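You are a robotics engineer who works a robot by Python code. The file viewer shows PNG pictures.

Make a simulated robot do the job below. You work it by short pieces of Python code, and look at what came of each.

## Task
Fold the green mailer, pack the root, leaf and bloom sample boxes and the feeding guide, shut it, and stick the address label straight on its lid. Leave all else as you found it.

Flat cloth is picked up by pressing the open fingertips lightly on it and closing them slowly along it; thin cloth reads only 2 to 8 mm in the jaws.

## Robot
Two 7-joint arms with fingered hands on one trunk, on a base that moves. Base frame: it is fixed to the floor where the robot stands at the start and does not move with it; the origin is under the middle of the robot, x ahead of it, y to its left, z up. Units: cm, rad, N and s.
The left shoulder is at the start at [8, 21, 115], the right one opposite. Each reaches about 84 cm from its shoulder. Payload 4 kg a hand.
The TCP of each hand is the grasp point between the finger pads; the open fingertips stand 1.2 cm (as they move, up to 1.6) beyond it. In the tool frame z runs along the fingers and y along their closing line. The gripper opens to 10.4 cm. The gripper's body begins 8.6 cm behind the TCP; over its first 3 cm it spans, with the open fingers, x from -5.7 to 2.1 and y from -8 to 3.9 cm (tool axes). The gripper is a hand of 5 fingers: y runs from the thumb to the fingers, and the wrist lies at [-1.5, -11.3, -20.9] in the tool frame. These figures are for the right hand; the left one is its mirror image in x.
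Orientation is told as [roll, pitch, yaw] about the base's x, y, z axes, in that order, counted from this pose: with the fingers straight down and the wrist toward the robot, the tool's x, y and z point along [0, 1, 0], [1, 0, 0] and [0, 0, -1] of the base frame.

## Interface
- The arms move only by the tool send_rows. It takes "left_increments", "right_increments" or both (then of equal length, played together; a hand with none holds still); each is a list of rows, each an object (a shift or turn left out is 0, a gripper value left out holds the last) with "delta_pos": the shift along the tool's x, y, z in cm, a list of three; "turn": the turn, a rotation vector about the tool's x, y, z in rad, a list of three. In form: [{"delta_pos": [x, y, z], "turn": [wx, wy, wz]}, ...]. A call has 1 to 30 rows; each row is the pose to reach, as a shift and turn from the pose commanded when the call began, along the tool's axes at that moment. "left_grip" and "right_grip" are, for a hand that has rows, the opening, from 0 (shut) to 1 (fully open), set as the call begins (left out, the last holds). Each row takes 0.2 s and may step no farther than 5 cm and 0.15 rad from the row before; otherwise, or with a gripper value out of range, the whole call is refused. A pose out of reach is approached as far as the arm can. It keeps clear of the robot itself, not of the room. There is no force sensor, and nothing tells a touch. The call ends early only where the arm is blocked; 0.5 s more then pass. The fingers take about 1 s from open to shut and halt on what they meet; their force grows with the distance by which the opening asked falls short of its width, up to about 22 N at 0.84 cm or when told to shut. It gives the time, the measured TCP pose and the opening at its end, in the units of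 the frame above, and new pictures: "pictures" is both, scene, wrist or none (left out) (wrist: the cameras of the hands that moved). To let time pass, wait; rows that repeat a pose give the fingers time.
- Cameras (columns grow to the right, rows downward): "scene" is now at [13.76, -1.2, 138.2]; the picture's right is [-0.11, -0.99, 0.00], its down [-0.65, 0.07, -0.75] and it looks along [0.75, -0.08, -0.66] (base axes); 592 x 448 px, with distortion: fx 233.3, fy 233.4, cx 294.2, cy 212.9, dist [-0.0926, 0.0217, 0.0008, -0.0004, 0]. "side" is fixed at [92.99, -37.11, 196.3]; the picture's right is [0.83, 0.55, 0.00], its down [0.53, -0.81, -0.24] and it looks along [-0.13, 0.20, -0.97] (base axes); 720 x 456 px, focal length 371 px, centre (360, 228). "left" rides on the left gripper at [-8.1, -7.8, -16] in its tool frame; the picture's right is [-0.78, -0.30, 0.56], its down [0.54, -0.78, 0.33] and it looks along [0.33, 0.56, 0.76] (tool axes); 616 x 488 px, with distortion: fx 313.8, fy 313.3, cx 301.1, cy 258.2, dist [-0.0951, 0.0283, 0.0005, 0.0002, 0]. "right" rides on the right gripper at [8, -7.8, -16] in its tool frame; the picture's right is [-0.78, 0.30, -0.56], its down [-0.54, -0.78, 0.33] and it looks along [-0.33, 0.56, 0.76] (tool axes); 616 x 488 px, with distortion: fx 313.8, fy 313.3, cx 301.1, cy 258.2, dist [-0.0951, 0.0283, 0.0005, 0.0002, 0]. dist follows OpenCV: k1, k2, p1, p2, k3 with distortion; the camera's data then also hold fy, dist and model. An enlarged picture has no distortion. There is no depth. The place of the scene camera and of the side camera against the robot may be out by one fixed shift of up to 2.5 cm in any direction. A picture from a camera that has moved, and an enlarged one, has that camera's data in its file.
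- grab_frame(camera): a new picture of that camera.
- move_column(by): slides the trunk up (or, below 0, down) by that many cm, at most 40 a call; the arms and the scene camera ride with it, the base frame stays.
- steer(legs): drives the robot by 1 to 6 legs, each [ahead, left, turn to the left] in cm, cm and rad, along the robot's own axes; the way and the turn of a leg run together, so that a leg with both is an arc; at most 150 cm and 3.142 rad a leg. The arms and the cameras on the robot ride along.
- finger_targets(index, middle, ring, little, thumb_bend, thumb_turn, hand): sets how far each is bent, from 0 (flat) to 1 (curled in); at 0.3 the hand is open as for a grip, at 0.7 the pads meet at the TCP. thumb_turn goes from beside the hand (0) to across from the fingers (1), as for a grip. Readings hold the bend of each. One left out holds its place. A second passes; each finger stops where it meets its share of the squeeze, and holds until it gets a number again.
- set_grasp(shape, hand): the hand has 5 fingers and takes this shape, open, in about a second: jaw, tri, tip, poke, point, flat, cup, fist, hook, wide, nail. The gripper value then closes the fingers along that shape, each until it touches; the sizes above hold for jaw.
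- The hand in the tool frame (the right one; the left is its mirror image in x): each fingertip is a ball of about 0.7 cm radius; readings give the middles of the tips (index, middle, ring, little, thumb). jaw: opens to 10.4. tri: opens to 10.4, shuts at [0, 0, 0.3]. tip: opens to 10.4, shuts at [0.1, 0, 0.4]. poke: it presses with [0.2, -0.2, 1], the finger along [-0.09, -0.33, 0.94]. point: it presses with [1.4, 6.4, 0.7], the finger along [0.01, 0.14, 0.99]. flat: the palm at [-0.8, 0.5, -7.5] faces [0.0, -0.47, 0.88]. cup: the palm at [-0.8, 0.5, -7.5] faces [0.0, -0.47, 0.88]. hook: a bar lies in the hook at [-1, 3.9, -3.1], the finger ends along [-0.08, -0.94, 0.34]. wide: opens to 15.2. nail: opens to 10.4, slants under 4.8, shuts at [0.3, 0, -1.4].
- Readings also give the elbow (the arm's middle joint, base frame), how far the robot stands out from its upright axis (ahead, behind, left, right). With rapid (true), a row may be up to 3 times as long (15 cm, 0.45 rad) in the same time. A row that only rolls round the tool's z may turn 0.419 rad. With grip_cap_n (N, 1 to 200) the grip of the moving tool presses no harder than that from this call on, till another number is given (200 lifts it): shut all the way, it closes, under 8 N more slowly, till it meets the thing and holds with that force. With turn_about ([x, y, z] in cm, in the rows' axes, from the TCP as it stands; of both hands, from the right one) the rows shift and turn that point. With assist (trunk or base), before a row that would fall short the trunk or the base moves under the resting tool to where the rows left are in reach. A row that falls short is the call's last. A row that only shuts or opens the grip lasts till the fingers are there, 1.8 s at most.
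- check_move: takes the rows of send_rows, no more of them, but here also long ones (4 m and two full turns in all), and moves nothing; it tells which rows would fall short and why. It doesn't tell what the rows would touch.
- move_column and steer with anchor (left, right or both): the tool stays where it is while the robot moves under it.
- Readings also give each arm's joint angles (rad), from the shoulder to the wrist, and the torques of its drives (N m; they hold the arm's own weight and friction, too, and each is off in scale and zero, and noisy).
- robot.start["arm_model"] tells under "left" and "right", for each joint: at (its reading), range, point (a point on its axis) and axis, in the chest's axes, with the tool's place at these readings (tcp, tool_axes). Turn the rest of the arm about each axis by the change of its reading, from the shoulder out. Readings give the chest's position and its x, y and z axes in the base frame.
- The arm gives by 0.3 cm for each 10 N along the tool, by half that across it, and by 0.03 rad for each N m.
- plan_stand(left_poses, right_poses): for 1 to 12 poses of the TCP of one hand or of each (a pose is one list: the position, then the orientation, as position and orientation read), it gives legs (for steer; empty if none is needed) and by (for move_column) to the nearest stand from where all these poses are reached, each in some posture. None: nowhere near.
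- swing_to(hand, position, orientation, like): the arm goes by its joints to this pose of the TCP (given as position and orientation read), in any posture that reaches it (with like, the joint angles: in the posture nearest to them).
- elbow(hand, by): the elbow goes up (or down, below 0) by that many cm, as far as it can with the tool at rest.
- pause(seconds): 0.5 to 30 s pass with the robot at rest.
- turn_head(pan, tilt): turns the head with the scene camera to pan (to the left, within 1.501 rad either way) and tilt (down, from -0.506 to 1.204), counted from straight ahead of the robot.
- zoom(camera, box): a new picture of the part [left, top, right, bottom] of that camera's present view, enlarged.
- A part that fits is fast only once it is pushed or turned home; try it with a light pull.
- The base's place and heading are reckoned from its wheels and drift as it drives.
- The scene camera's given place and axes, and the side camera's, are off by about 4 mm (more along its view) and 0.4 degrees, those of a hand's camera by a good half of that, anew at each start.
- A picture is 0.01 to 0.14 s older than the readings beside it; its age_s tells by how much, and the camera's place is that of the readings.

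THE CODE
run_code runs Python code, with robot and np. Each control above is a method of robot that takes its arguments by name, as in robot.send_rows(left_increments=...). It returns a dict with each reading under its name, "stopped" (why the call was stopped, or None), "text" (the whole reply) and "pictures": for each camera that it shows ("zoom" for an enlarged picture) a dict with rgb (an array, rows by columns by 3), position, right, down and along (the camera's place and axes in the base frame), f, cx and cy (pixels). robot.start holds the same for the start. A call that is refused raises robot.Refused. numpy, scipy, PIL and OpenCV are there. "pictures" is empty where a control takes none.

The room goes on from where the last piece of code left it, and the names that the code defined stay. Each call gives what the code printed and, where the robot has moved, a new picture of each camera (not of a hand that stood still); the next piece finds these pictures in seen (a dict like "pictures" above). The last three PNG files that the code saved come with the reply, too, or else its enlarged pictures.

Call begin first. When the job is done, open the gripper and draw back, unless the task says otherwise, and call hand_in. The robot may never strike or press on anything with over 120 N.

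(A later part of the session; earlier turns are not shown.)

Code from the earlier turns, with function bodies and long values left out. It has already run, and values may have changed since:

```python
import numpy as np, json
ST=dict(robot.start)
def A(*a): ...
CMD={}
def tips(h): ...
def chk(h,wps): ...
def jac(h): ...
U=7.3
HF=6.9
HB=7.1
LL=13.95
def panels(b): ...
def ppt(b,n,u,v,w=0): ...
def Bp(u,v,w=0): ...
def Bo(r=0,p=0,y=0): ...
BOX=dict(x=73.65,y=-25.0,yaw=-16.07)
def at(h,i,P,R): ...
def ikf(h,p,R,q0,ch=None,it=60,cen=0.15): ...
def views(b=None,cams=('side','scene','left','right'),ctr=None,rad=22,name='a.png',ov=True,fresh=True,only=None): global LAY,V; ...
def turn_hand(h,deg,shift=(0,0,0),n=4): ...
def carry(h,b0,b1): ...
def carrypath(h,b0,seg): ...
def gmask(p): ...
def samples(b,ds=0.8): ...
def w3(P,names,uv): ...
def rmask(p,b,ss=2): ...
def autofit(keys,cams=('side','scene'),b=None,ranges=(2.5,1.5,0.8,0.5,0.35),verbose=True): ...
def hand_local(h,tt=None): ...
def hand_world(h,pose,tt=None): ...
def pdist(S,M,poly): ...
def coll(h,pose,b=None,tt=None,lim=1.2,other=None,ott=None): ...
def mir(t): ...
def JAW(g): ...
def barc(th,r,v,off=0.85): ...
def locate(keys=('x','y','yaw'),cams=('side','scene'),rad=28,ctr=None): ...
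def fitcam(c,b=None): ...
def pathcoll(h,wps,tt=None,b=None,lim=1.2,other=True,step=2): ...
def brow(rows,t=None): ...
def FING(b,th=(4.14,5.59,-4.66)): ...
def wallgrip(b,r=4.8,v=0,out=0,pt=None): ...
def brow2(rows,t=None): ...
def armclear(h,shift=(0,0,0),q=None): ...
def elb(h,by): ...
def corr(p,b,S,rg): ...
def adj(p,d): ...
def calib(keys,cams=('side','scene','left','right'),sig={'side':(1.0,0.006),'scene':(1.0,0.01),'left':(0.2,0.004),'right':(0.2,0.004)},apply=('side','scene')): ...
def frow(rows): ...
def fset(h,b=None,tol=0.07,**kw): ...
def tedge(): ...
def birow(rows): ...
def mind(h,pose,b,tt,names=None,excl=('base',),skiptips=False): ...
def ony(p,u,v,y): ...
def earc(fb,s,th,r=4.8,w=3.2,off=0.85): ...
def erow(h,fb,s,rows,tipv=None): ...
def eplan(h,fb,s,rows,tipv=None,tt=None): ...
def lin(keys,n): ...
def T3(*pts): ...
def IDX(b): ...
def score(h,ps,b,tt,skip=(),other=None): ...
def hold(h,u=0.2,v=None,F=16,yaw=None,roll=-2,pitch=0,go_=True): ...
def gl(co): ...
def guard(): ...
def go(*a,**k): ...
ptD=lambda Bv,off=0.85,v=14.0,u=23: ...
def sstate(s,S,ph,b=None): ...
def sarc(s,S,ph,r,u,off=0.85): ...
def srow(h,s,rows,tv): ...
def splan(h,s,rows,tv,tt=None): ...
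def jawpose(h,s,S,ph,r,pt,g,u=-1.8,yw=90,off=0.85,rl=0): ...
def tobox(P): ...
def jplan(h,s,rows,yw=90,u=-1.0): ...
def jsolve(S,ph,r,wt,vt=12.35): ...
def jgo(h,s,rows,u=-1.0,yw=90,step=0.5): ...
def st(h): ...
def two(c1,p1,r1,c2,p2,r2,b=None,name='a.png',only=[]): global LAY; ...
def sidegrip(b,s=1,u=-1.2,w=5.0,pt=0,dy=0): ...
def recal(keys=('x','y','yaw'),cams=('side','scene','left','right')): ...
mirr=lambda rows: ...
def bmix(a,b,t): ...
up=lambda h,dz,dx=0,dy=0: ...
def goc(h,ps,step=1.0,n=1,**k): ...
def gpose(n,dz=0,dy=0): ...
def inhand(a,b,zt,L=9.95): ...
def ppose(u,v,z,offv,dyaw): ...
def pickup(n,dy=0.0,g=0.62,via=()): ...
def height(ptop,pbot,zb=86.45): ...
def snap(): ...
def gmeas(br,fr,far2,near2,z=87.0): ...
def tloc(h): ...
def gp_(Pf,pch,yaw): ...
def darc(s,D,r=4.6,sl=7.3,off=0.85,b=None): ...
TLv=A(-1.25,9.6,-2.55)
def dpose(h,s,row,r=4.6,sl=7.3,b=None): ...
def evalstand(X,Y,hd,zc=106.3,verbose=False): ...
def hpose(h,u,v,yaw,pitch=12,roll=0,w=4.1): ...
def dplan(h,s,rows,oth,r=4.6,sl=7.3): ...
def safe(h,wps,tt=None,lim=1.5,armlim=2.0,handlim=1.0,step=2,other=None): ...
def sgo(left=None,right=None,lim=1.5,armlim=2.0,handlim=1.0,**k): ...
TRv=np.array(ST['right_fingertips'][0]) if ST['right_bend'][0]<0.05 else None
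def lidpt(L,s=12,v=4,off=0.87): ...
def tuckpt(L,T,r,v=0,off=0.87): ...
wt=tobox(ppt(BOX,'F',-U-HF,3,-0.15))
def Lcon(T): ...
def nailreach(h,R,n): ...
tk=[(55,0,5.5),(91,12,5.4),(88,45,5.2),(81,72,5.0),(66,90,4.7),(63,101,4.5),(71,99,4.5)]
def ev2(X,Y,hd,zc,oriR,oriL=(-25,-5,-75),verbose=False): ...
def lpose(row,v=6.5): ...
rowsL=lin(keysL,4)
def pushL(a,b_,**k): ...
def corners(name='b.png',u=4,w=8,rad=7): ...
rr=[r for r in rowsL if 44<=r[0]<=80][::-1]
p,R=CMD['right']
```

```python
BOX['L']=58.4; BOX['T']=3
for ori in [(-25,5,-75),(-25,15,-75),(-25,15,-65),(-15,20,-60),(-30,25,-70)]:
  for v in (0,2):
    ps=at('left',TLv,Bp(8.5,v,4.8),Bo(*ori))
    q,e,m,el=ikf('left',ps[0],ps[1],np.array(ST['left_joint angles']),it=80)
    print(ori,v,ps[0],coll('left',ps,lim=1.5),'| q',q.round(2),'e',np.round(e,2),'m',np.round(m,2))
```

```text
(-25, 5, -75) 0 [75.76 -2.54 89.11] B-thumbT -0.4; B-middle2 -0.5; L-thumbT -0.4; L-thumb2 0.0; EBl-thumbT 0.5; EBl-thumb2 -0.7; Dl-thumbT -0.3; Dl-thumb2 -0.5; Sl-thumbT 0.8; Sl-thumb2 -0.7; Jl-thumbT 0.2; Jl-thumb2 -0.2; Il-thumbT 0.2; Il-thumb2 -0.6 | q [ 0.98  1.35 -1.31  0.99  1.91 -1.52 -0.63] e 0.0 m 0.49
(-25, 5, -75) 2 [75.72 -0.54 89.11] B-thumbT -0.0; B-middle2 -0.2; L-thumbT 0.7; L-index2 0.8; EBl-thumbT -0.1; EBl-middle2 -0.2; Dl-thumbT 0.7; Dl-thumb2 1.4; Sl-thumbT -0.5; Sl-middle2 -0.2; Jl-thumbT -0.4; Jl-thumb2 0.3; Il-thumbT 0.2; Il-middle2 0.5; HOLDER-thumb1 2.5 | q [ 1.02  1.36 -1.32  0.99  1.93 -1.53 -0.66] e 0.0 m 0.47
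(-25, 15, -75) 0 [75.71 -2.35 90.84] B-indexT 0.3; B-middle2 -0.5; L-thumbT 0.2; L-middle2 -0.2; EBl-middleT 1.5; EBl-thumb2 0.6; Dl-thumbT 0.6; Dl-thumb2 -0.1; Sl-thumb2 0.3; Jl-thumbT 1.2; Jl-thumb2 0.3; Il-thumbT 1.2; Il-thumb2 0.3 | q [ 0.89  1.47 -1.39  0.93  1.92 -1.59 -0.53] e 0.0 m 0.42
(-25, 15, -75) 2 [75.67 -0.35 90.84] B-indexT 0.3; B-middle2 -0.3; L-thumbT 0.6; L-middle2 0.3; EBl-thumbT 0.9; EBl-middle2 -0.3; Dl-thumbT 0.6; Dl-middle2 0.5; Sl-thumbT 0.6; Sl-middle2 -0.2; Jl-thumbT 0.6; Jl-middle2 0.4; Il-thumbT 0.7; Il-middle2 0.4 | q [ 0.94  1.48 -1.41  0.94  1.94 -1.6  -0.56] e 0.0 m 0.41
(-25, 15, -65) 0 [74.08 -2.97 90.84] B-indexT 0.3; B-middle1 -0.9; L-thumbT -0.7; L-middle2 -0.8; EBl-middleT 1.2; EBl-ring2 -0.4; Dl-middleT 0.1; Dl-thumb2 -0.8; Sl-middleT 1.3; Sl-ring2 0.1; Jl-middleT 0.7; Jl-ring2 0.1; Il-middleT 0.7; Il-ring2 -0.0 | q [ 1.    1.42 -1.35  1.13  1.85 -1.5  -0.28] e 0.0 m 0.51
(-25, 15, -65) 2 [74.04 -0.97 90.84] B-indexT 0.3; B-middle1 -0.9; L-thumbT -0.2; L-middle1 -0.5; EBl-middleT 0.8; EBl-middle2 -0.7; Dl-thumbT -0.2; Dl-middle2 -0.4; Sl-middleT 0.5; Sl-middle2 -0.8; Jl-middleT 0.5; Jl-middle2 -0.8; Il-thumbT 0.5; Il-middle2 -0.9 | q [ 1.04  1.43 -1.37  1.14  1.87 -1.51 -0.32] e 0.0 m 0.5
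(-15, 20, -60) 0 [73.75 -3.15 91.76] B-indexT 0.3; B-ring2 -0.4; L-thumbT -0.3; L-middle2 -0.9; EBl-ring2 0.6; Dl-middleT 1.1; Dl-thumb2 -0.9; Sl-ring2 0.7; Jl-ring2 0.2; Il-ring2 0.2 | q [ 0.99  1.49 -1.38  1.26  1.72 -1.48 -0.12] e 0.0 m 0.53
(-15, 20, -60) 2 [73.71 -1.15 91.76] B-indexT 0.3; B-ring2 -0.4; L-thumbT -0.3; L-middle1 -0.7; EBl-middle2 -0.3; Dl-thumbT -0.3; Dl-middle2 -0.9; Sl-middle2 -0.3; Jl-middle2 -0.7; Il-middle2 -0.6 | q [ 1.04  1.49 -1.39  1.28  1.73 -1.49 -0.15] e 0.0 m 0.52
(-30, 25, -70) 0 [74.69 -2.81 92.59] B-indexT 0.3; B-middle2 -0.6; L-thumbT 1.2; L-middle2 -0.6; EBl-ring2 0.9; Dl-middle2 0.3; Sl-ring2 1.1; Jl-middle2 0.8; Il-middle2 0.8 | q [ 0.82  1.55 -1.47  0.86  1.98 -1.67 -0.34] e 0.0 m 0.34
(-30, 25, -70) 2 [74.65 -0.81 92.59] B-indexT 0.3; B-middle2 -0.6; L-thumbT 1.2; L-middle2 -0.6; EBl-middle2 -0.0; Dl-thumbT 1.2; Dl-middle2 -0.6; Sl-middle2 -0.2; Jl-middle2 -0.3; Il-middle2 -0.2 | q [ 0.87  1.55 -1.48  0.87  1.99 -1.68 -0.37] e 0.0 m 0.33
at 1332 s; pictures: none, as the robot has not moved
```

```python
import itertools,time
q0=np.array(ST['left_joint angles']); res=[]
bs=[dict(BOX,L=55,T=0),dict(BOX,L=91,T=10)]
t0=time.time()
for rl,pt,yw in itertools.product((-60,-40,-20,0,20),(0,15,30,45,60),(-120,-105,-90,-75,-60)):
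    ps=at('left',TLv,Bp(8.5,1,4.6),Bo(rl,pt,yw))
    s=score('left',ps,bs[0],None,skip=('B',))
    if s[0]<0.8: continue
    q,e,m,el=ikf('left',ps[0],ps[1],q0,it=60)
    if e<0.2: res.append((round(min(s[0],1.6)+2*min(m,0.4),2),(rl,pt,yw),round(s[0],1),s[1],round(m,2),q.round(2).tolist(),{k:round(v,1) for k,v in armclear('left',q=q).items() if v<6}))
res.sort(key=lambda r:-r[0])
for r in res[:14]: print(r)
print(time.time()-t0)
```

```text
(np.float64(1.67), (-20, 0, -90), np.float64(0.9), 'L-index2', np.float64(0.37), [0.85, 1.38, -1.31, 0.7, 1.97, -1.63, -1.06], {})
(np.float64(1.5), (-20, 15, -90), np.float64(0.9), 'L-index2', np.float64(0.32), [0.76, 1.53, -1.45, 0.69, 1.94, -1.69, -0.92], {})
(np.float64(1.31), (-20, 45, -60), np.float64(0.9), 'L-middle1', np.float64(0.2), [0.63, 1.71, -1.68, 0.75, 1.97, -1.81, -0.13], {})
(np.float64(1.3), (-20, 30, -90), np.float64(0.8), 'L-index2', np.float64(0.23), [0.61, 1.64, -1.6, 0.59, 1.91, -1.78, -0.83], {})
(np.float64(1.27), (-20, 45, -75), np.float64(1.0), 'L-index2', np.float64(0.14), [0.51, 1.71, -1.74, 0.57, 1.93, -1.87, -0.47], {})
(np.float64(1.22), (-20, 15, -105), np.float64(0.9), 'L-index2', np.float64(0.14), [0.48, 1.55, -1.4, 0.19, 1.81, -1.87, -1.36], {})
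(np.float64(1.05), (-20, 45, -90), np.float64(0.9), 'L-index2', np.float64(0.09), [0.38, 1.69, -1.75, 0.37, 1.83, -1.92, -0.81], {})
(np.float64(1.04), (-20, 30, -105), np.float64(0.8), 'L-index2', np.float64(0.12), [0.4, 1.63, -1.56, 0.24, 1.76, -1.89, -1.23], {})
(np.float64(0.88), (0, 60, -60), np.float64(0.8), 'L-index2', np.float64(0.04), [0.29, 1.76, -1.91, 0.47, 1.81, -1.97, -0.4], {})
4.8539509773254395
at 1332 s; pictures: none, as the robot has not moved
```

```python
res=[]
for v in (3,5,7):
  for rl,pt,yw in itertools.product((-30,-15,0),(-5,10,25),(-100,-90,-80,-70)):
    ps=at('left',TLv,Bp(8.5,v,4.6),Bo(rl,pt,yw))
    s=score('left',ps,bs[0],None,skip=('B',))
    if s[0]<0.7: continue
    q,e,m,el=ikf('left',ps[0],ps[1],q0,it=60)
    if e<0.2: res.append((round(min(s[0],1.6)+2*min(m,0.4),2),v,(rl,pt,yw),round(s[0],1),s[1],round(m,2),q.round(2).tolist()))
res.sort(key=lambda r:-r[0])
for r in res[:12]: print(r)
print(tk)
qr=np.array(ST['right_joint angles'])
for v in (0,3,5):
  for ori in [(-30,-25,50),(-15,-35,35),(-15,-20,35),(0,-20,20),(0,-35,10),(-30,-10,50),(-10,-5,25)]:
    out=[]
    for L,T,r in tk:
        P,b,n=tuckpt(L,T,r,v); ps=at('right',TRv,P,Bo(*ori)); s=score('right',ps,b,None,skip=('T',))
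        q,e,m,el=ikf('right',ps[0],ps[1],qr,it=40); out.append('%.1f %s m%.2f'%(s[0],s[1],m if e<0.2 else -1))
    print(v,ori,out)
```

```text
(np.float64(1.53), 5, (-30, 25, -80), np.float64(1.1), 'B-middle1', np.float64(0.23), [0.81, 1.59, -1.57, 0.68, 2.03, -1.78, -0.66])
(np.float64(1.5), 3, (-15, 10, -90), np.float64(0.7), 'L-index2', np.float64(0.39), [0.89, 1.48, -1.4, 0.82, 1.91, -1.61, -0.98])
(np.float64(1.42), 3, (-30, 25, -90), np.float64(1.2), 'L-index2', np.float64(0.13), [0.61, 1.59, -1.59, 0.4, 1.99, -1.88, -0.9])
(np.float64(1.41), 5, (-30, 25, -90), np.float64(1.2), 'L-index2', np.float64(0.12), [0.66, 1.59, -1.61, 0.43, 2.01, -1.88, -0.92])
(np.float64(1.38), 3, (-15, 10, -100), np.float64(0.8), 'L-index2', np.float64(0.29), [0.74, 1.52, -1.43, 0.57, 1.94, -1.72, -1.23])
(np.float64(1.1), 3, (-30, 10, -90), np.float64(0.7), 'holder-thumb1', np.float64(0.19), [0.72, 1.48, -1.44, 0.45, 2.03, -1.82, -1.02])
[(55, 0, 5.5), (91, 12, 5.4), (88, 45, 5.2), (81, 72, 5.0), (66, 90, 4.7), (63, 101, 4.5), (71, 99, 4.5)]
0 (-30, -25, 50) ['1.0 T-ring1 m0.58', '1.2 T-ring1 m0.51', '1.8 T-ring1 m0.57', '1.3 F-indexT m0.61', '2.1 F-indexT m0.62', '2.1 F-middle1 m0.65', '0.6 F-indexT m0.66']
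0 (-15, -35, 35) ['1.2 T-index2 m0.51', '2.1 T-index2 m0.51', '2.4 T-index2 m0.58', '1.3 F-indexT m0.62', '2.2 F-indexT m0.60', '2.4 T-index2 m0.63', '0.7 F-indexT m0.65']
0 (-15, -20, 35) ['1.5 T-index2 m0.57', '2.3 T-index2 m0.44', '2.5 T-index2 m0.50', '1.2 F-indexT m0.55', '2.1 F-indexT m0.57', '2.3 T-index2 m0.60', '0.7 F-indexT m0.60']
0 (0, -20, 20) ['1.6 T-index2 m0.53', '2.4 T-index2 m0.41', '2.5 T-index2 m0.47', '1.1 F-indexT m0.52', '2.2 F-indexT m0.53', '2.2 T-index2 m0.56', '0.8 F-indexT m0.57']
0 (0, -35, 10) ['1.3 T-index2 m0.43', '2.2 T-index2 m0.45', '2.5 T-index2 m0.52', '1.2 F-indexT m0.55', '2.2 F-indexT m0.53', '2.4 T-index2 m0.55', '0.8 F-indexT m0.57']
0 (-30, -10, 50) ['1.2 T-ring1 m0.67', '1.8 T-middle1 m0.49', '2.5 T-index2 m0.54', '1.3 F-indexT m0.59', '2.1 F-indexT m0.63', '2.3 T-index2 m0.66', '0.6 F-indexT m0.65']
0 (-10, -5, 25) ['1.8 T-index2 m0.54', '2.4 T-index2 m0.48', '2.4 T-index2 m0.52', '1.1 F-indexT m0.56', '2.1 F-indexT m0.58', '2.1 T-index2 m0.58', '0.7 F-indexT m0.58']
3 (-30, -25, 50) ['1.0 T-little1 m0.57', '1.2 T-ring1 m0.50', '1.8 T-ring1 m0.57', '1.3 F-indexT m0.61', '2.0 F-indexT m0.61', '2.1 F-middle1 m0.64', '0.4 F-indexT m0.65']
3 (-15, -35, 35) ['1.2 T-index2 m0.51', '2.1 T-index2 m0.51', '2.4 T-index2 m0.58', '1.3 F-indexT m0.62', '2.1 F-indexT m0.60', '2.4 T-index2 m0.63', '0.5 F-indexT m0.65']
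3 (-15, -20, 35) ['1.5 T-index2 m0.57', '2.3 T-index2 m0.45', '2.5 T-index2 m0.50', '1.2 F-indexT m0.55', '2.1 F-indexT m0.57', '2.3 T-index2 m0.60', '0.5 F-indexT m0.60']
3 (0, -20, 20) ['1.6 T-index2 m0.55', '2.4 T-index2 m0.42', '2.5 T-index2 m0.48', '1.1 F-indexT m0.53', '2.1 F-indexT m0.54', '2.2 T-index2 m0.58', '0.6 F-indexT m0.58']
3 (0, -35, 10) ['1.3 T-index2 m0.39', '2.2 T-index2 m0.48', '2.5 T-index2 m0.54', '1.2 F-indexT m0.58', '2.1 F-indexT m0.56', '2.4 T-index2 m0.58', '0.6 F-indexT m0.60']
3 (-30, -10, 50) ['1.2 T-ring1 m0.67', '1.8 T-middle1 m0.49', '2.5 T-index2 m0.54', '1.3 F-indexT m0.59', '2.0 F-indexT m0.63', '2.3 T-index2 m0.66', '0.4 F-indexT m0.66']
3 (-10, -5, 25) ['1.8 T-index2 m0.52', '2.4 T-index2 m0.50', '2.4 T-index2 m0.50', '1.1 F-indexT m0.53', '2.0 F-indexT m0.54', '2.1 T-index2 m0.55', '0.5 F-indexT m0.55']
5 (-30, -25, 50) ['1.0 T-little1 m0.57', '1.2 T-ring1 m0.50', '1.8 T-ring1 m0.57', '1.3 F-indexT m0.61', '2.0 F-indexT m0.62', '2.1 F-middle1 m0.65', '0.4 F-indexT m0.66']
5 (-15, -35, 35) ['1.2 T-index2 m0.52', '2.1 T-index2 m0.52', '2.4 T-index2 m0.59', '1.3 F-indexT m0.63', '2.1 F-indexT m0.61', '2.4 T-index2 m0.64', '0.5 F-indexT m0.66']
5 (-15, -20, 35) ['1.5 T-index2 m0.58', '2.3 T-index2 m0.46', '2.5 T-index2 m0.51', '1.2 F-indexT m0.56', '2.1 F-indexT m0.58', '2.3 T-index2 m0.61', '0.5 F-indexT m0.61']
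5 (0, -20, 20) ['1.6 T-index2 m0.56', '2.4 T-index2 m0.44', '2.5 T-index2 m0.50', '1.1 F-indexT m0.54', '2.1 F-indexT m0.56', '2.2 T-index2 m0.59', '0.6 F-indexT m0.59']
5 (0, -35, 10) ['1.3 T-index2 m0.38', '2.2 T-index2 m0.50', '2.5 T-index2 m0.57', '1.2 F-indexT m0.60', '2.1 F-indexT m0.58', '2.4 T-index2 m0.60', '0.6 F-indexT m0.62']
5 (-30, -10, 50) ['1.2 T-ring1 m0.66', '1.8 T-middle1 m0.50', '2.5 T-index2 m0.55', '1.3 F-indexT m0.60', '2.0 F-indexT m0.64', '2.3 T-index2 m0.67', '0.4 F-indexT m0.66']
5 (-10, -5, 25) ['1.8 T-index2 m0.50', '2.4 T-index2 m0.47', '2.4 T-index2 m0.48', '1.1 F-indexT m0.50', '2.0 F-indexT m0.52', '2.1 T-index2 m0.53', '0.5 F-indexT m0.53']
at 1332 s; pictures: none, as the robot has not moved
```

```python
RL_=Bo(-15,12,-90)
wl=[at('left',TLv,Bp(5,6,17),Bo(-18,5,-80)),at('left',TLv,Bp(9.6,4,13),RL_),at('left',TLv,Bp(9.6,3,4.8),RL_),at('left',TLv,Bp(8.5,3,4.8),RL_)]
pathcoll('left',wl); 
try: print(safe('left',wl,lim=1.0))
except Exception as e: print(e)
print(chk('left',wl)[:600])
RR_=Bo(-15,-30,35)
P,b,n=tuckpt(58.4,3,5.4,3,off=2.5)
p,R=CMD['right']
wr=[at('right',TRv,Bp(-16,3,6),R),at('right',TRv,Bp(-15,3,20),RR_),at('right',TRv,P+A(-2,0,1.5),RR_),at('right',TRv,P,RR_)]
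pathcoll('right',wr); print(safe('right',wr)); print(chk('right',wr)[:600]); print(tobox(P))
```

```text
12 [79.83  1.02 90.37] HOLDER-thumb1 2.4
  13 [78.73  1.   90.37] B-indexT 0.3; B-index2 0.5; L-index2 0.6; HOLDER-thumb1 2.4
{'holder': 1.4}
every row is in reach
left fingertips at the last pose, as now bent (base frame): [[75.6, -22.4, 91.1], [79.6, -13.5, 94.7], [81.4, -13.6, 95.2], [82.7, -13.7, 95.5], [78.0, -13.3, 94.5]]
  15 [ 57.63 -14.88  99.44] T-little1 1.2
{}
every row is in reach
right fingertips at the last pose, as now bent (base frame): [[59.9, -19.7, 106.5], [51.5, -25.5, 103.5], [51.3, -27.1, 104.4], [51.2, -28.2, 105.2], [51.4, -24.1, 102.7]]
[-7.34  3.   19.79]
at 1332 s; pictures: scene, side
```

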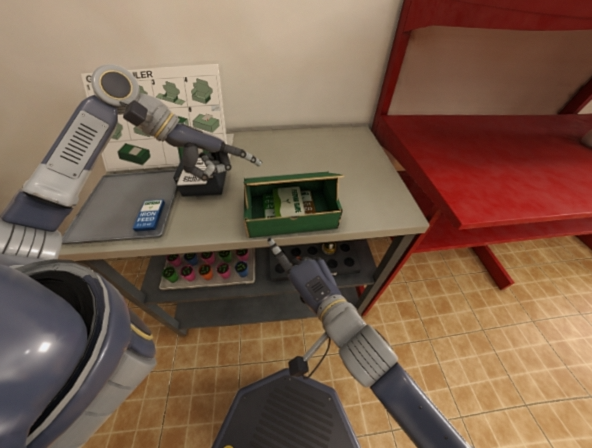

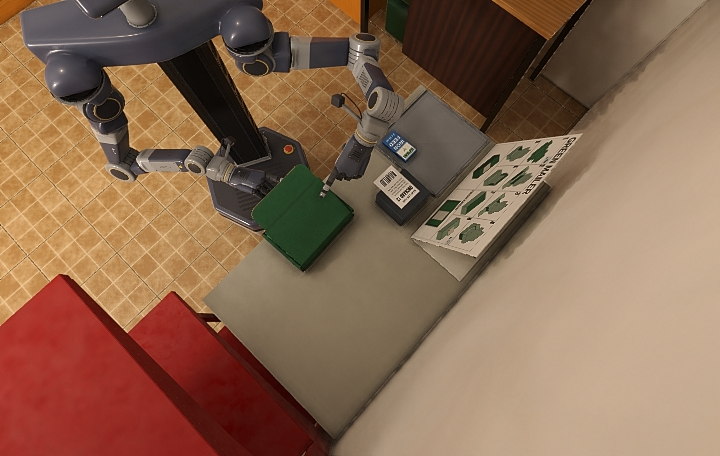

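```python
sgo(left=wl[:2],lim=1.0); sgo(left=wl[2:],lim=1.0,step=1.0)
sgo(right=wr)
print(tobox(tips('left')[0]),tobox(tips('right')[0]))
views(BOX,rad=20)
```

```text
left pos [79.84  2.06 98.79] rpy [-15.5  12.  -89.3] err [0.03 0.04 0.22] aerr 0.5 gap 8.53 elbow [ 60.  21. 112.] q [ 0.82  1.6  -1.18  0.7   1.8  -1.85 -0.94]
left margins {'holder': 1.4}
left pos [78.71  0.96 90.42] rpy [-15.1  12.  -89.2] err [-0.02 -0.04  0.05] aerr 0.3 gap 8.53 elbow [ 59.  23. 107.] q [ 0.87  1.43 -1.23  0.84  1.74 -1.71 -0.93]
right pos [ 57.55 -14.94  99.49] rpy [-15.  -30.   35.9] err [-0.08 -0.06  0.05] aerr 0.1 gap 8.75 elbow [ 27. -42.  92.] q [ 0.23  0.88 -1.06  2.07  0.5  -1.18  0.2 ]
[8.56 2.95 4.87] [-7.56  3.16 20.14]
at 1338 s; pictures: scene, right, left, side, a.png
```

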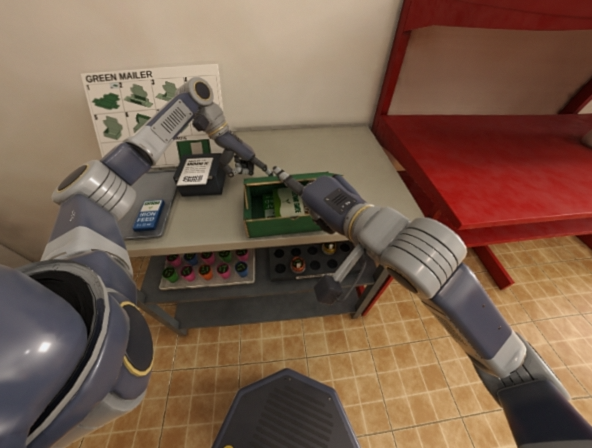

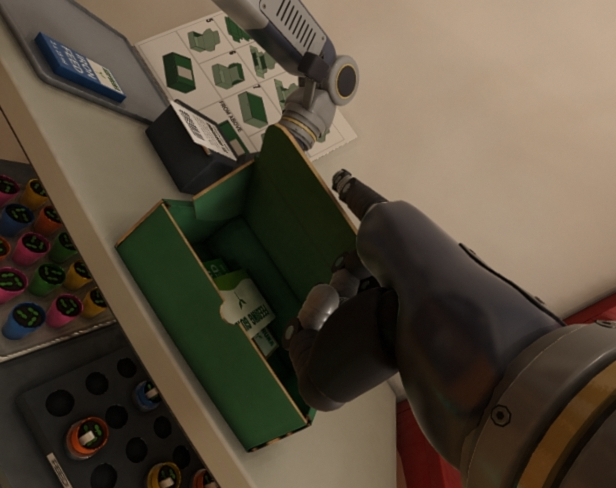

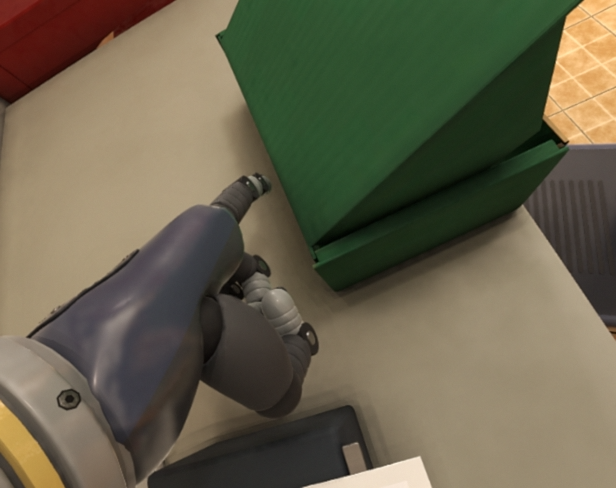

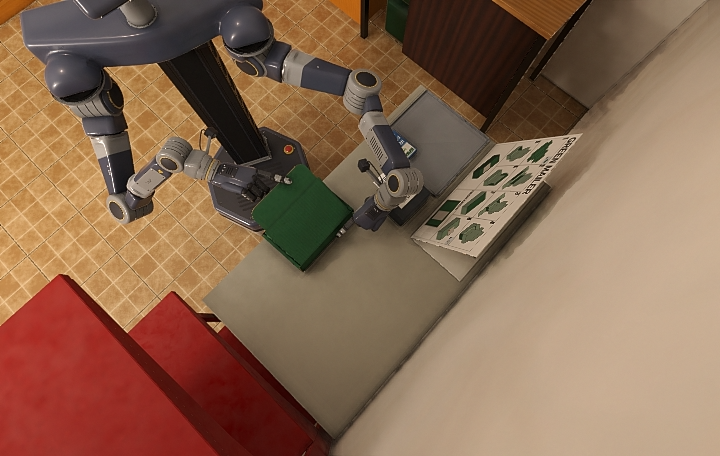

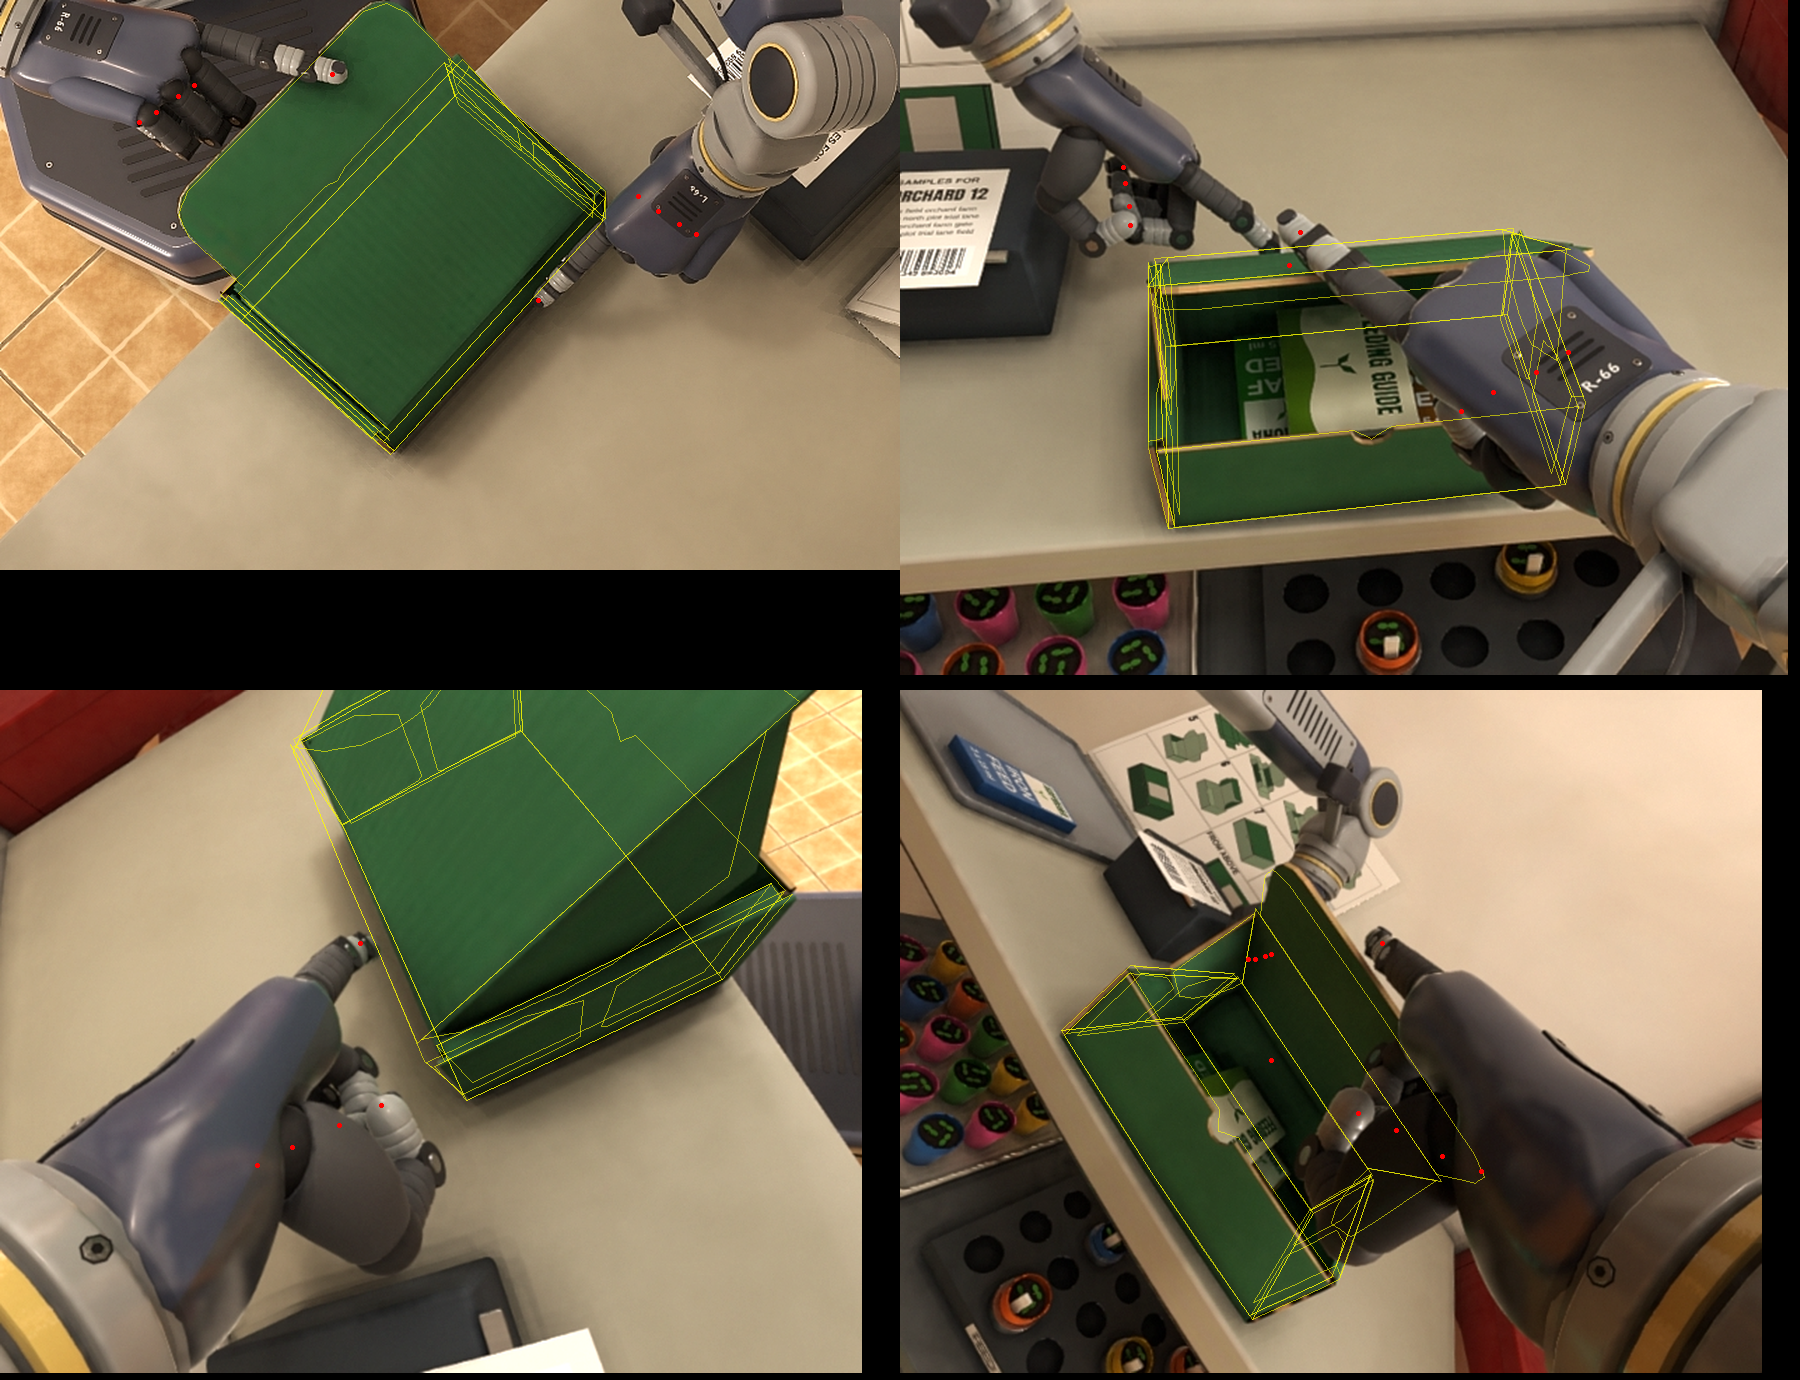

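```python
BOX['B']=91; BOX['L']=56
autofit(['x','y','yaw','B','L','T','F'],cams=('side','scene','left','right'))
views(BOX,fresh=False); print(wt, tobox(ppt(BOX,'F',-U-HF,3,0)), tobox(ppt(dict(BOX,L=180-BOX['B']),'L',U+HB+LL,3,0)))
for T in (10,30,45,60,72,82,88,92): print(T,np.round(Lcon(T),1))
```

```text
{'x': 69.92, 'y': -12.12, 'yaw': 1.18, 'B': 92.81, 'L': 50.33, 'T': -3.16, 'F': 89.17} n [204, 149, 130, 75] med 0.06
[-7.53  3.    6.9 ] [-7.4  3.   6.9] [-7.    3.    7.09]
10 [87.   0.6]
30 [86.1  0.7]
45 [85.1  0.9]
60 [83.4  1.2]
72 [80.8  1.8]
82 [76.5  2.9]
88 [72.1  4. ]
92 [68.1  4.9]
at 1338 s; pictures: a.png
```

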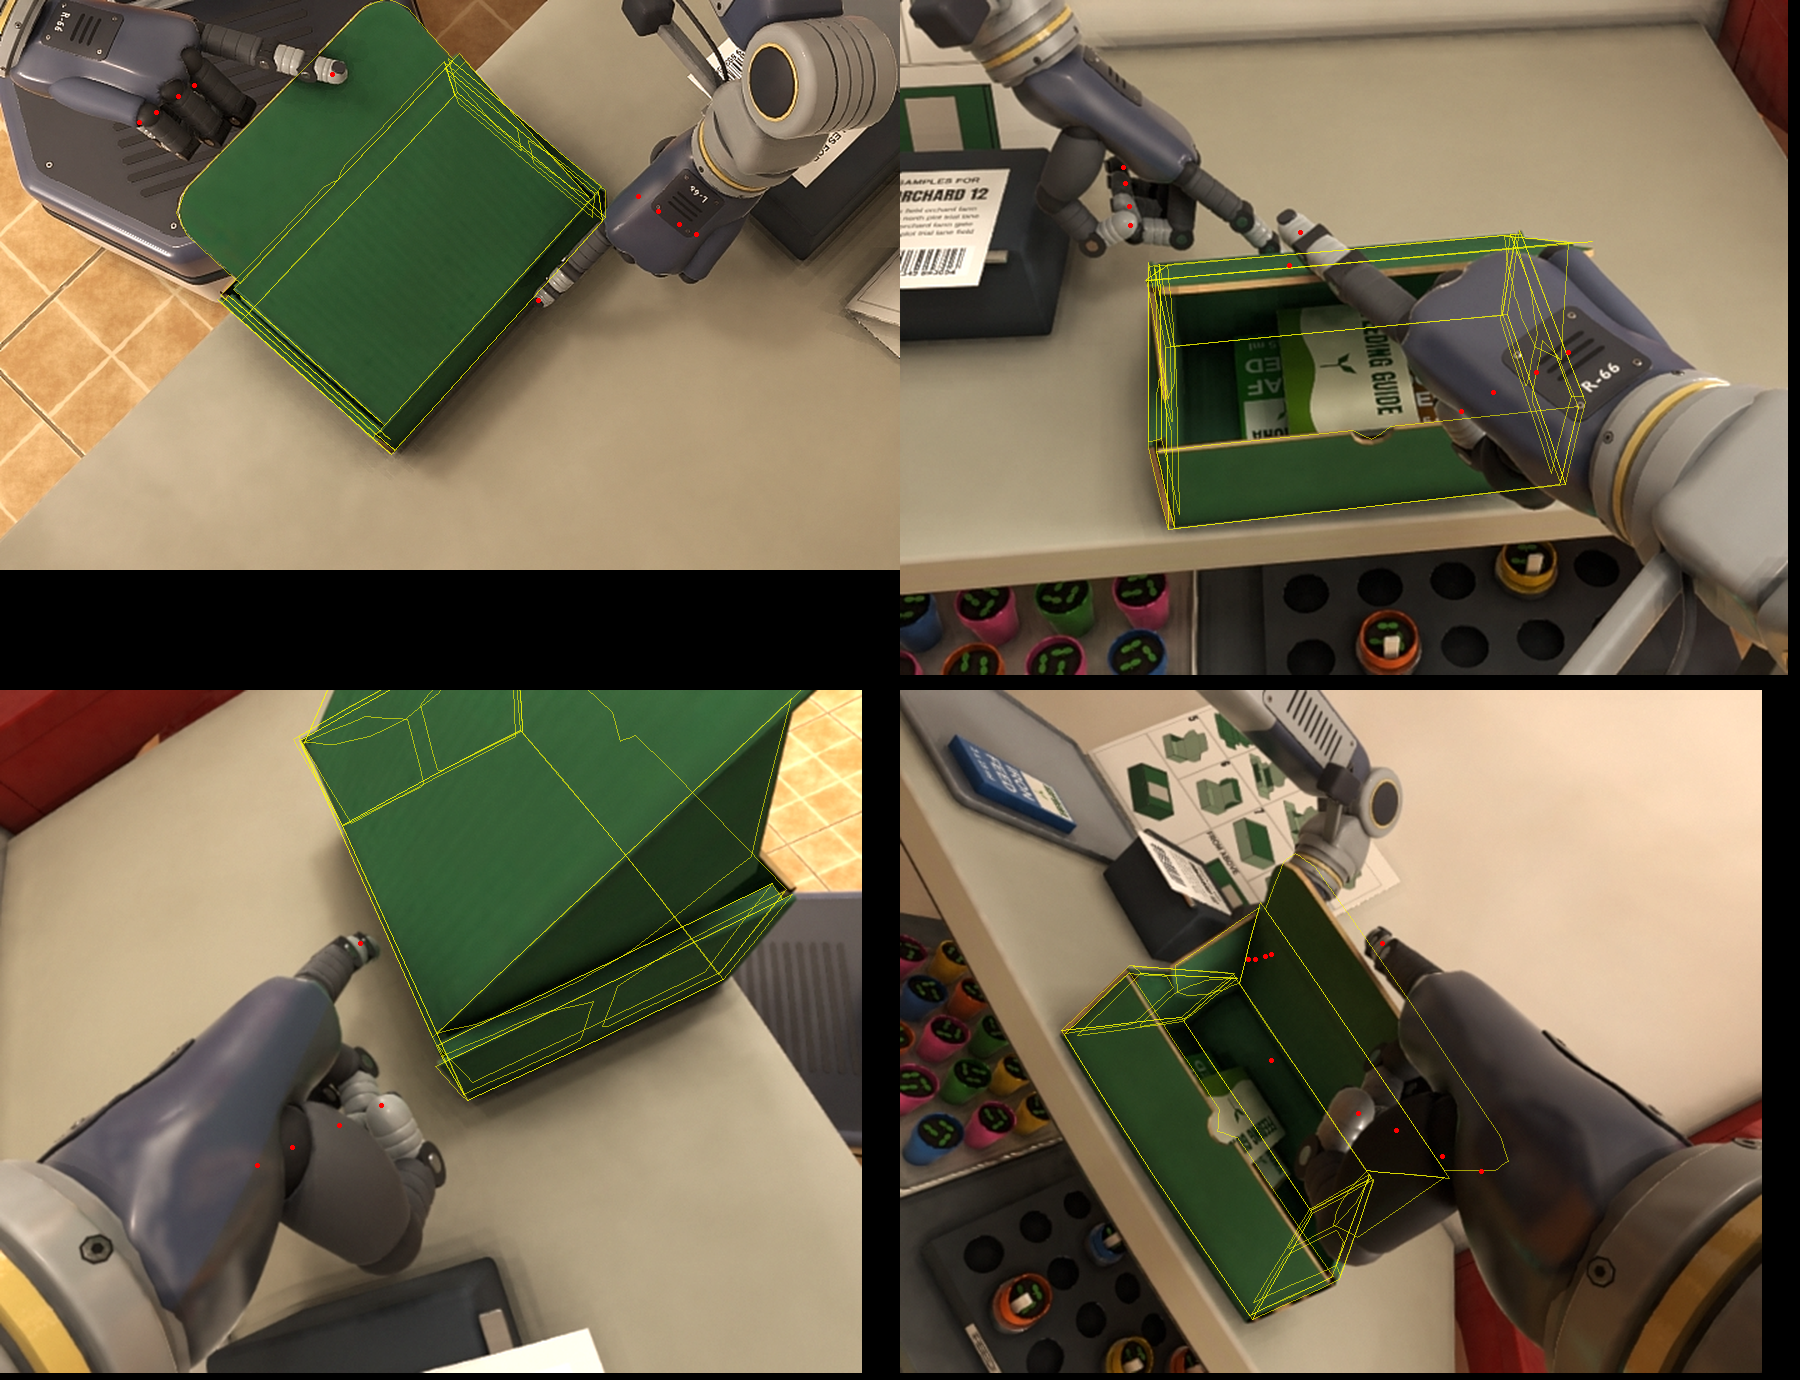

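```python
BOX['L']=53.5; BOX['T']=2
autofit(['L','T'],cams=('side','right','left'),ranges=(0.8,0.5,0.35))
def tkpose(lam,T,r,B=None,v=3,ori=(-15,-30,35),off=0.87):
    B=BOX['B'] if B is None else B
    b=dict(BOX,B=B,L=lam-B,T=T); P=ppt(b,'T',U+HB+LL+r,v,-off)
    return at('right',TRv,P,Bo(*ori)),b,P
def tkpath(keys,n=1.0,**k):
    out=[]
    for a,c in zip(keys[:-1],keys[1:]):
        a=np.array(a,float);c=np.array(c,float); d=np.linalg.norm(tkpose(*a,**k)[2]-tkpose(*c,**k)[2]); m=max(1,int(np.ceil(d/n)))
        for i in range(1,m+1): out.append(tkpose(*(a+(c-a)*i/m),**k))
    return out
lam0=BOX['B']+BOX['L']; print(lam0)
pp=tkpath([(lam0-4,BOX['T'],5.4,92.8),(179,10,5.4,92.8),(178,35,5.3,92)])
for ps,b,P in pp[::3]: print(tobox(P),coll('right',ps,b,lim=0.8))
sgo(right=[x[0] for x in pp],step=1.0)
BOX.update({k:pp[-1][1][k] for k in('B','L','T')})
views(BOX,rad=18); print(tobox(tips('right')[0]))
```

```text
{'L': 51.64, 'T': -6.64} n [206, 68, 129] med 0.06
144.45
[-7.58  3.   19.77] T-indexT 0.2; T-index2 -0.0
[-9.37  3.   17.47] T-indexT 0.2; T-index2 0.2
[-10.78   3.    14.92] T-indexT 0.3; T-index2 0.4
[-11.78   3.    12.17] T-indexT 0.3; T-index2 0.7
[-12.34   3.     9.3 ] T-indexT 0.3
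[-12.35   3.     6.68] T-indexT 0.4
right pos [ 53.17 -14.81  85.57] rpy [-14.7 -30.9  36.2] err [0.01 0.16 0.49] aerr 1.0 gap 9.01 elbow [ 11. -37.  84.] q [ 0.9   0.37 -1.75  2.07  0.26 -0.76 -0.1 ]
[-12.11   3.67   6.63]
at 1342 s; pictures: scene, right, side, a.png
```

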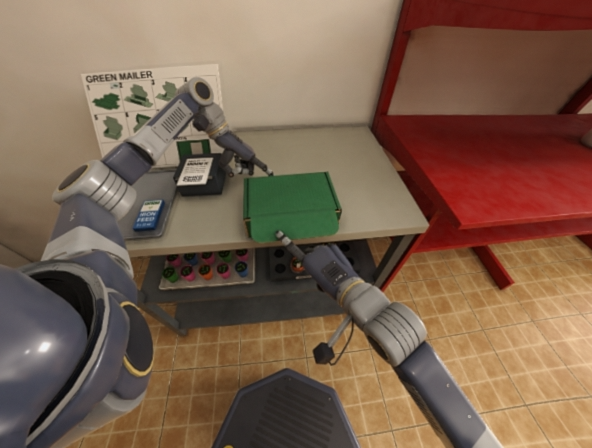

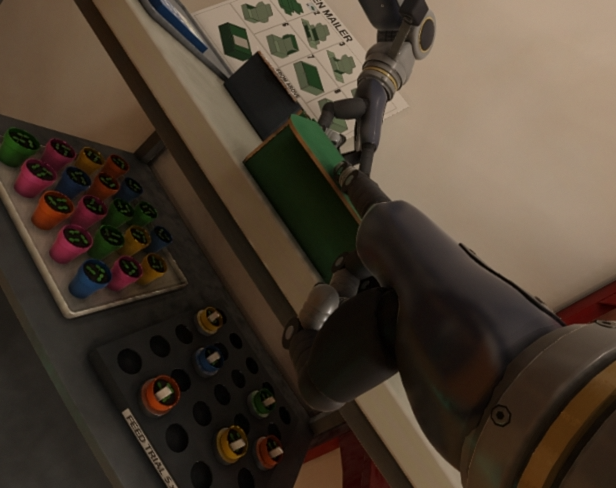

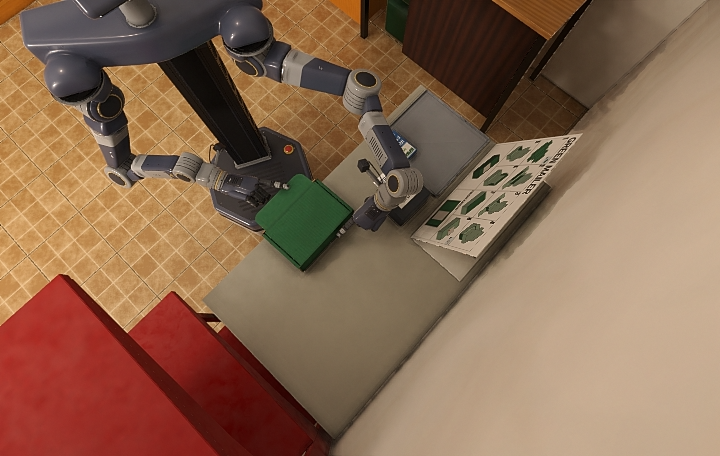

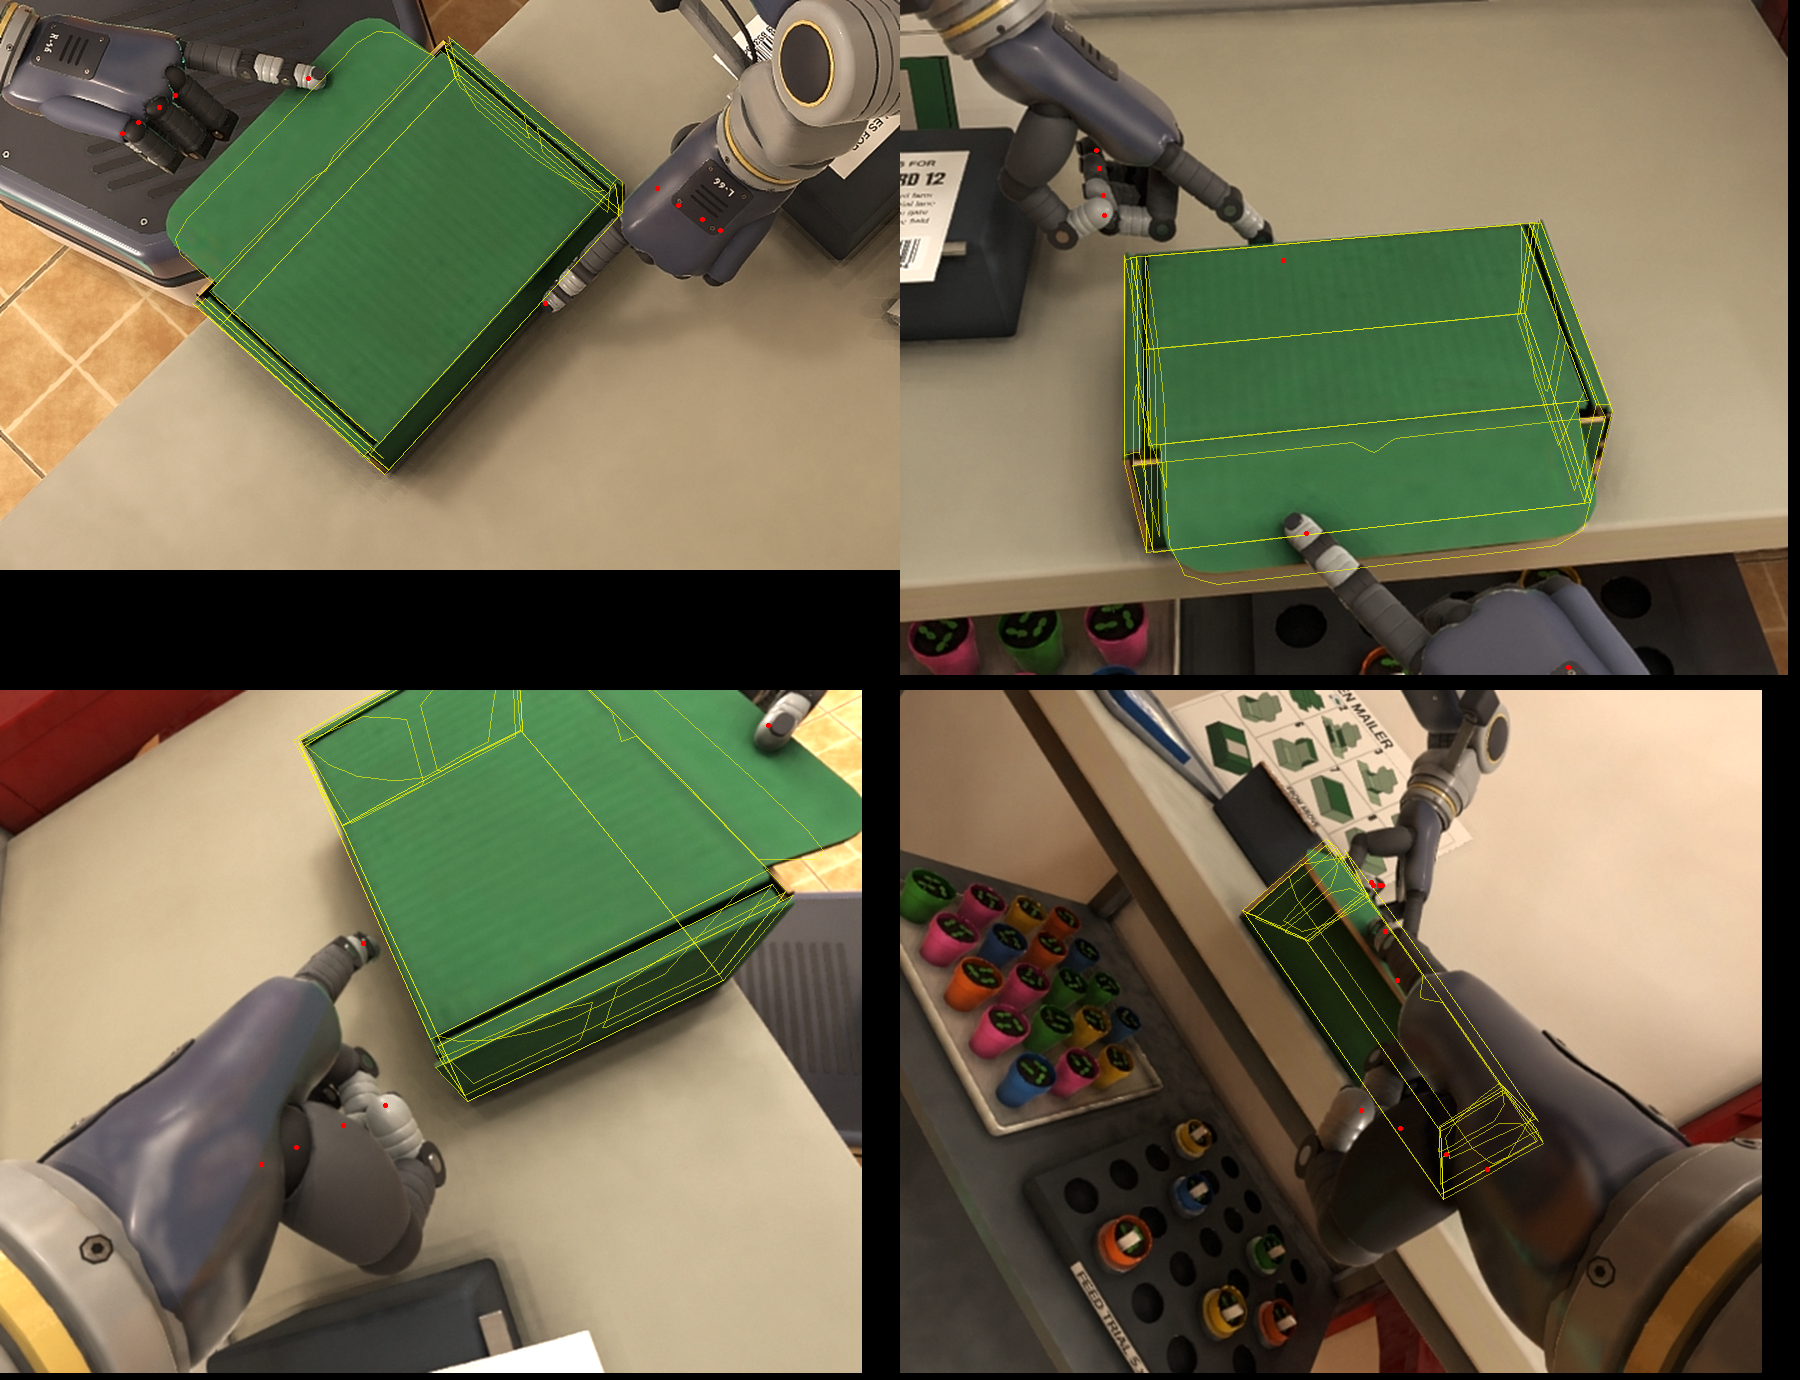

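```python
BOX['T']=20; BOX['L']=87
autofit(['x','y','yaw','B','L','T'],cams=('side','scene','right','left'),ranges=(1.2,0.8,0.5,0.35))
def tipin(P=None,b=None):
    b=b or BOX; M=panels(b)['T'][0]; q=np.linalg.inv(M)@np.r_[tips('right')[0] if P is None else P,1]; return np.round([q[0]-(U+HB+LL),q[1],q[2]],2)
print('tip in tuck',tipin(), 'cmd',tipin(CMD['right'][0]+CMD['right'][1]@A(*TRv)))
pp=tkpath([(178,35,5.3,92),(177,52,5.0,91),(175,68,4.9,90)])
for ps,b,P in pp: print(tobox(P),coll('right',ps,b,lim=0.8))
sgo(right=[x[0] for x in pp],step=0.7)
BOX.update(T=52,L=86)
views(BOX,rad=18); 
autofit(['x','y','yaw','B','L','T'],cams=('side','scene','right','left'),ranges=(1.5,1.2,0.8,0.5,0.35)); views(BOX,fresh=False)
print('tip in tuck',tipin(), 'cmd',tipin(CMD['right'][0]+CMD['right'][1]@A(*TRv)))
```

```text
{'x': 70.01, 'y': -12.1, 'yaw': 0.72, 'B': 91.75, 'L': 87.67, 'T': 12.69} n [187, 154, 78, 138] med 0.05
tip in tuck [ 5.37  3.56 -0.53] cmd [5.32 2.89 0.71]
[-11.28   3.     4.98] T-indexT 0.6
[-10.69   3.     4.63] T-indexT 0.6
[-10.17   3.     4.46] T-indexT 0.6
[-9.6   3.    4.34] T-indexT 0.5
right pos [ 55.34 -14.7   84.47] rpy [-14.8 -31.2  36.1] err [-0.09  0.09  0.47] aerr 1.3 gap 8.75 elbow [ 12. -37.  84.] q [ 0.76  0.36 -1.63  1.98  0.27 -0.72 -0.11]
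{'x': 71.13, 'y': -12.11, 'yaw': 1.01, 'B': 92.71, 'L': 85.4, 'T': 39.27} n [164, 151, 37, 135] med 0.05
tip in tuck [ 4.77  3.69 -0.63] cmd [4.91 3.08 0.29]
at 1344 s; pictures: scene, right, side, a.png
```

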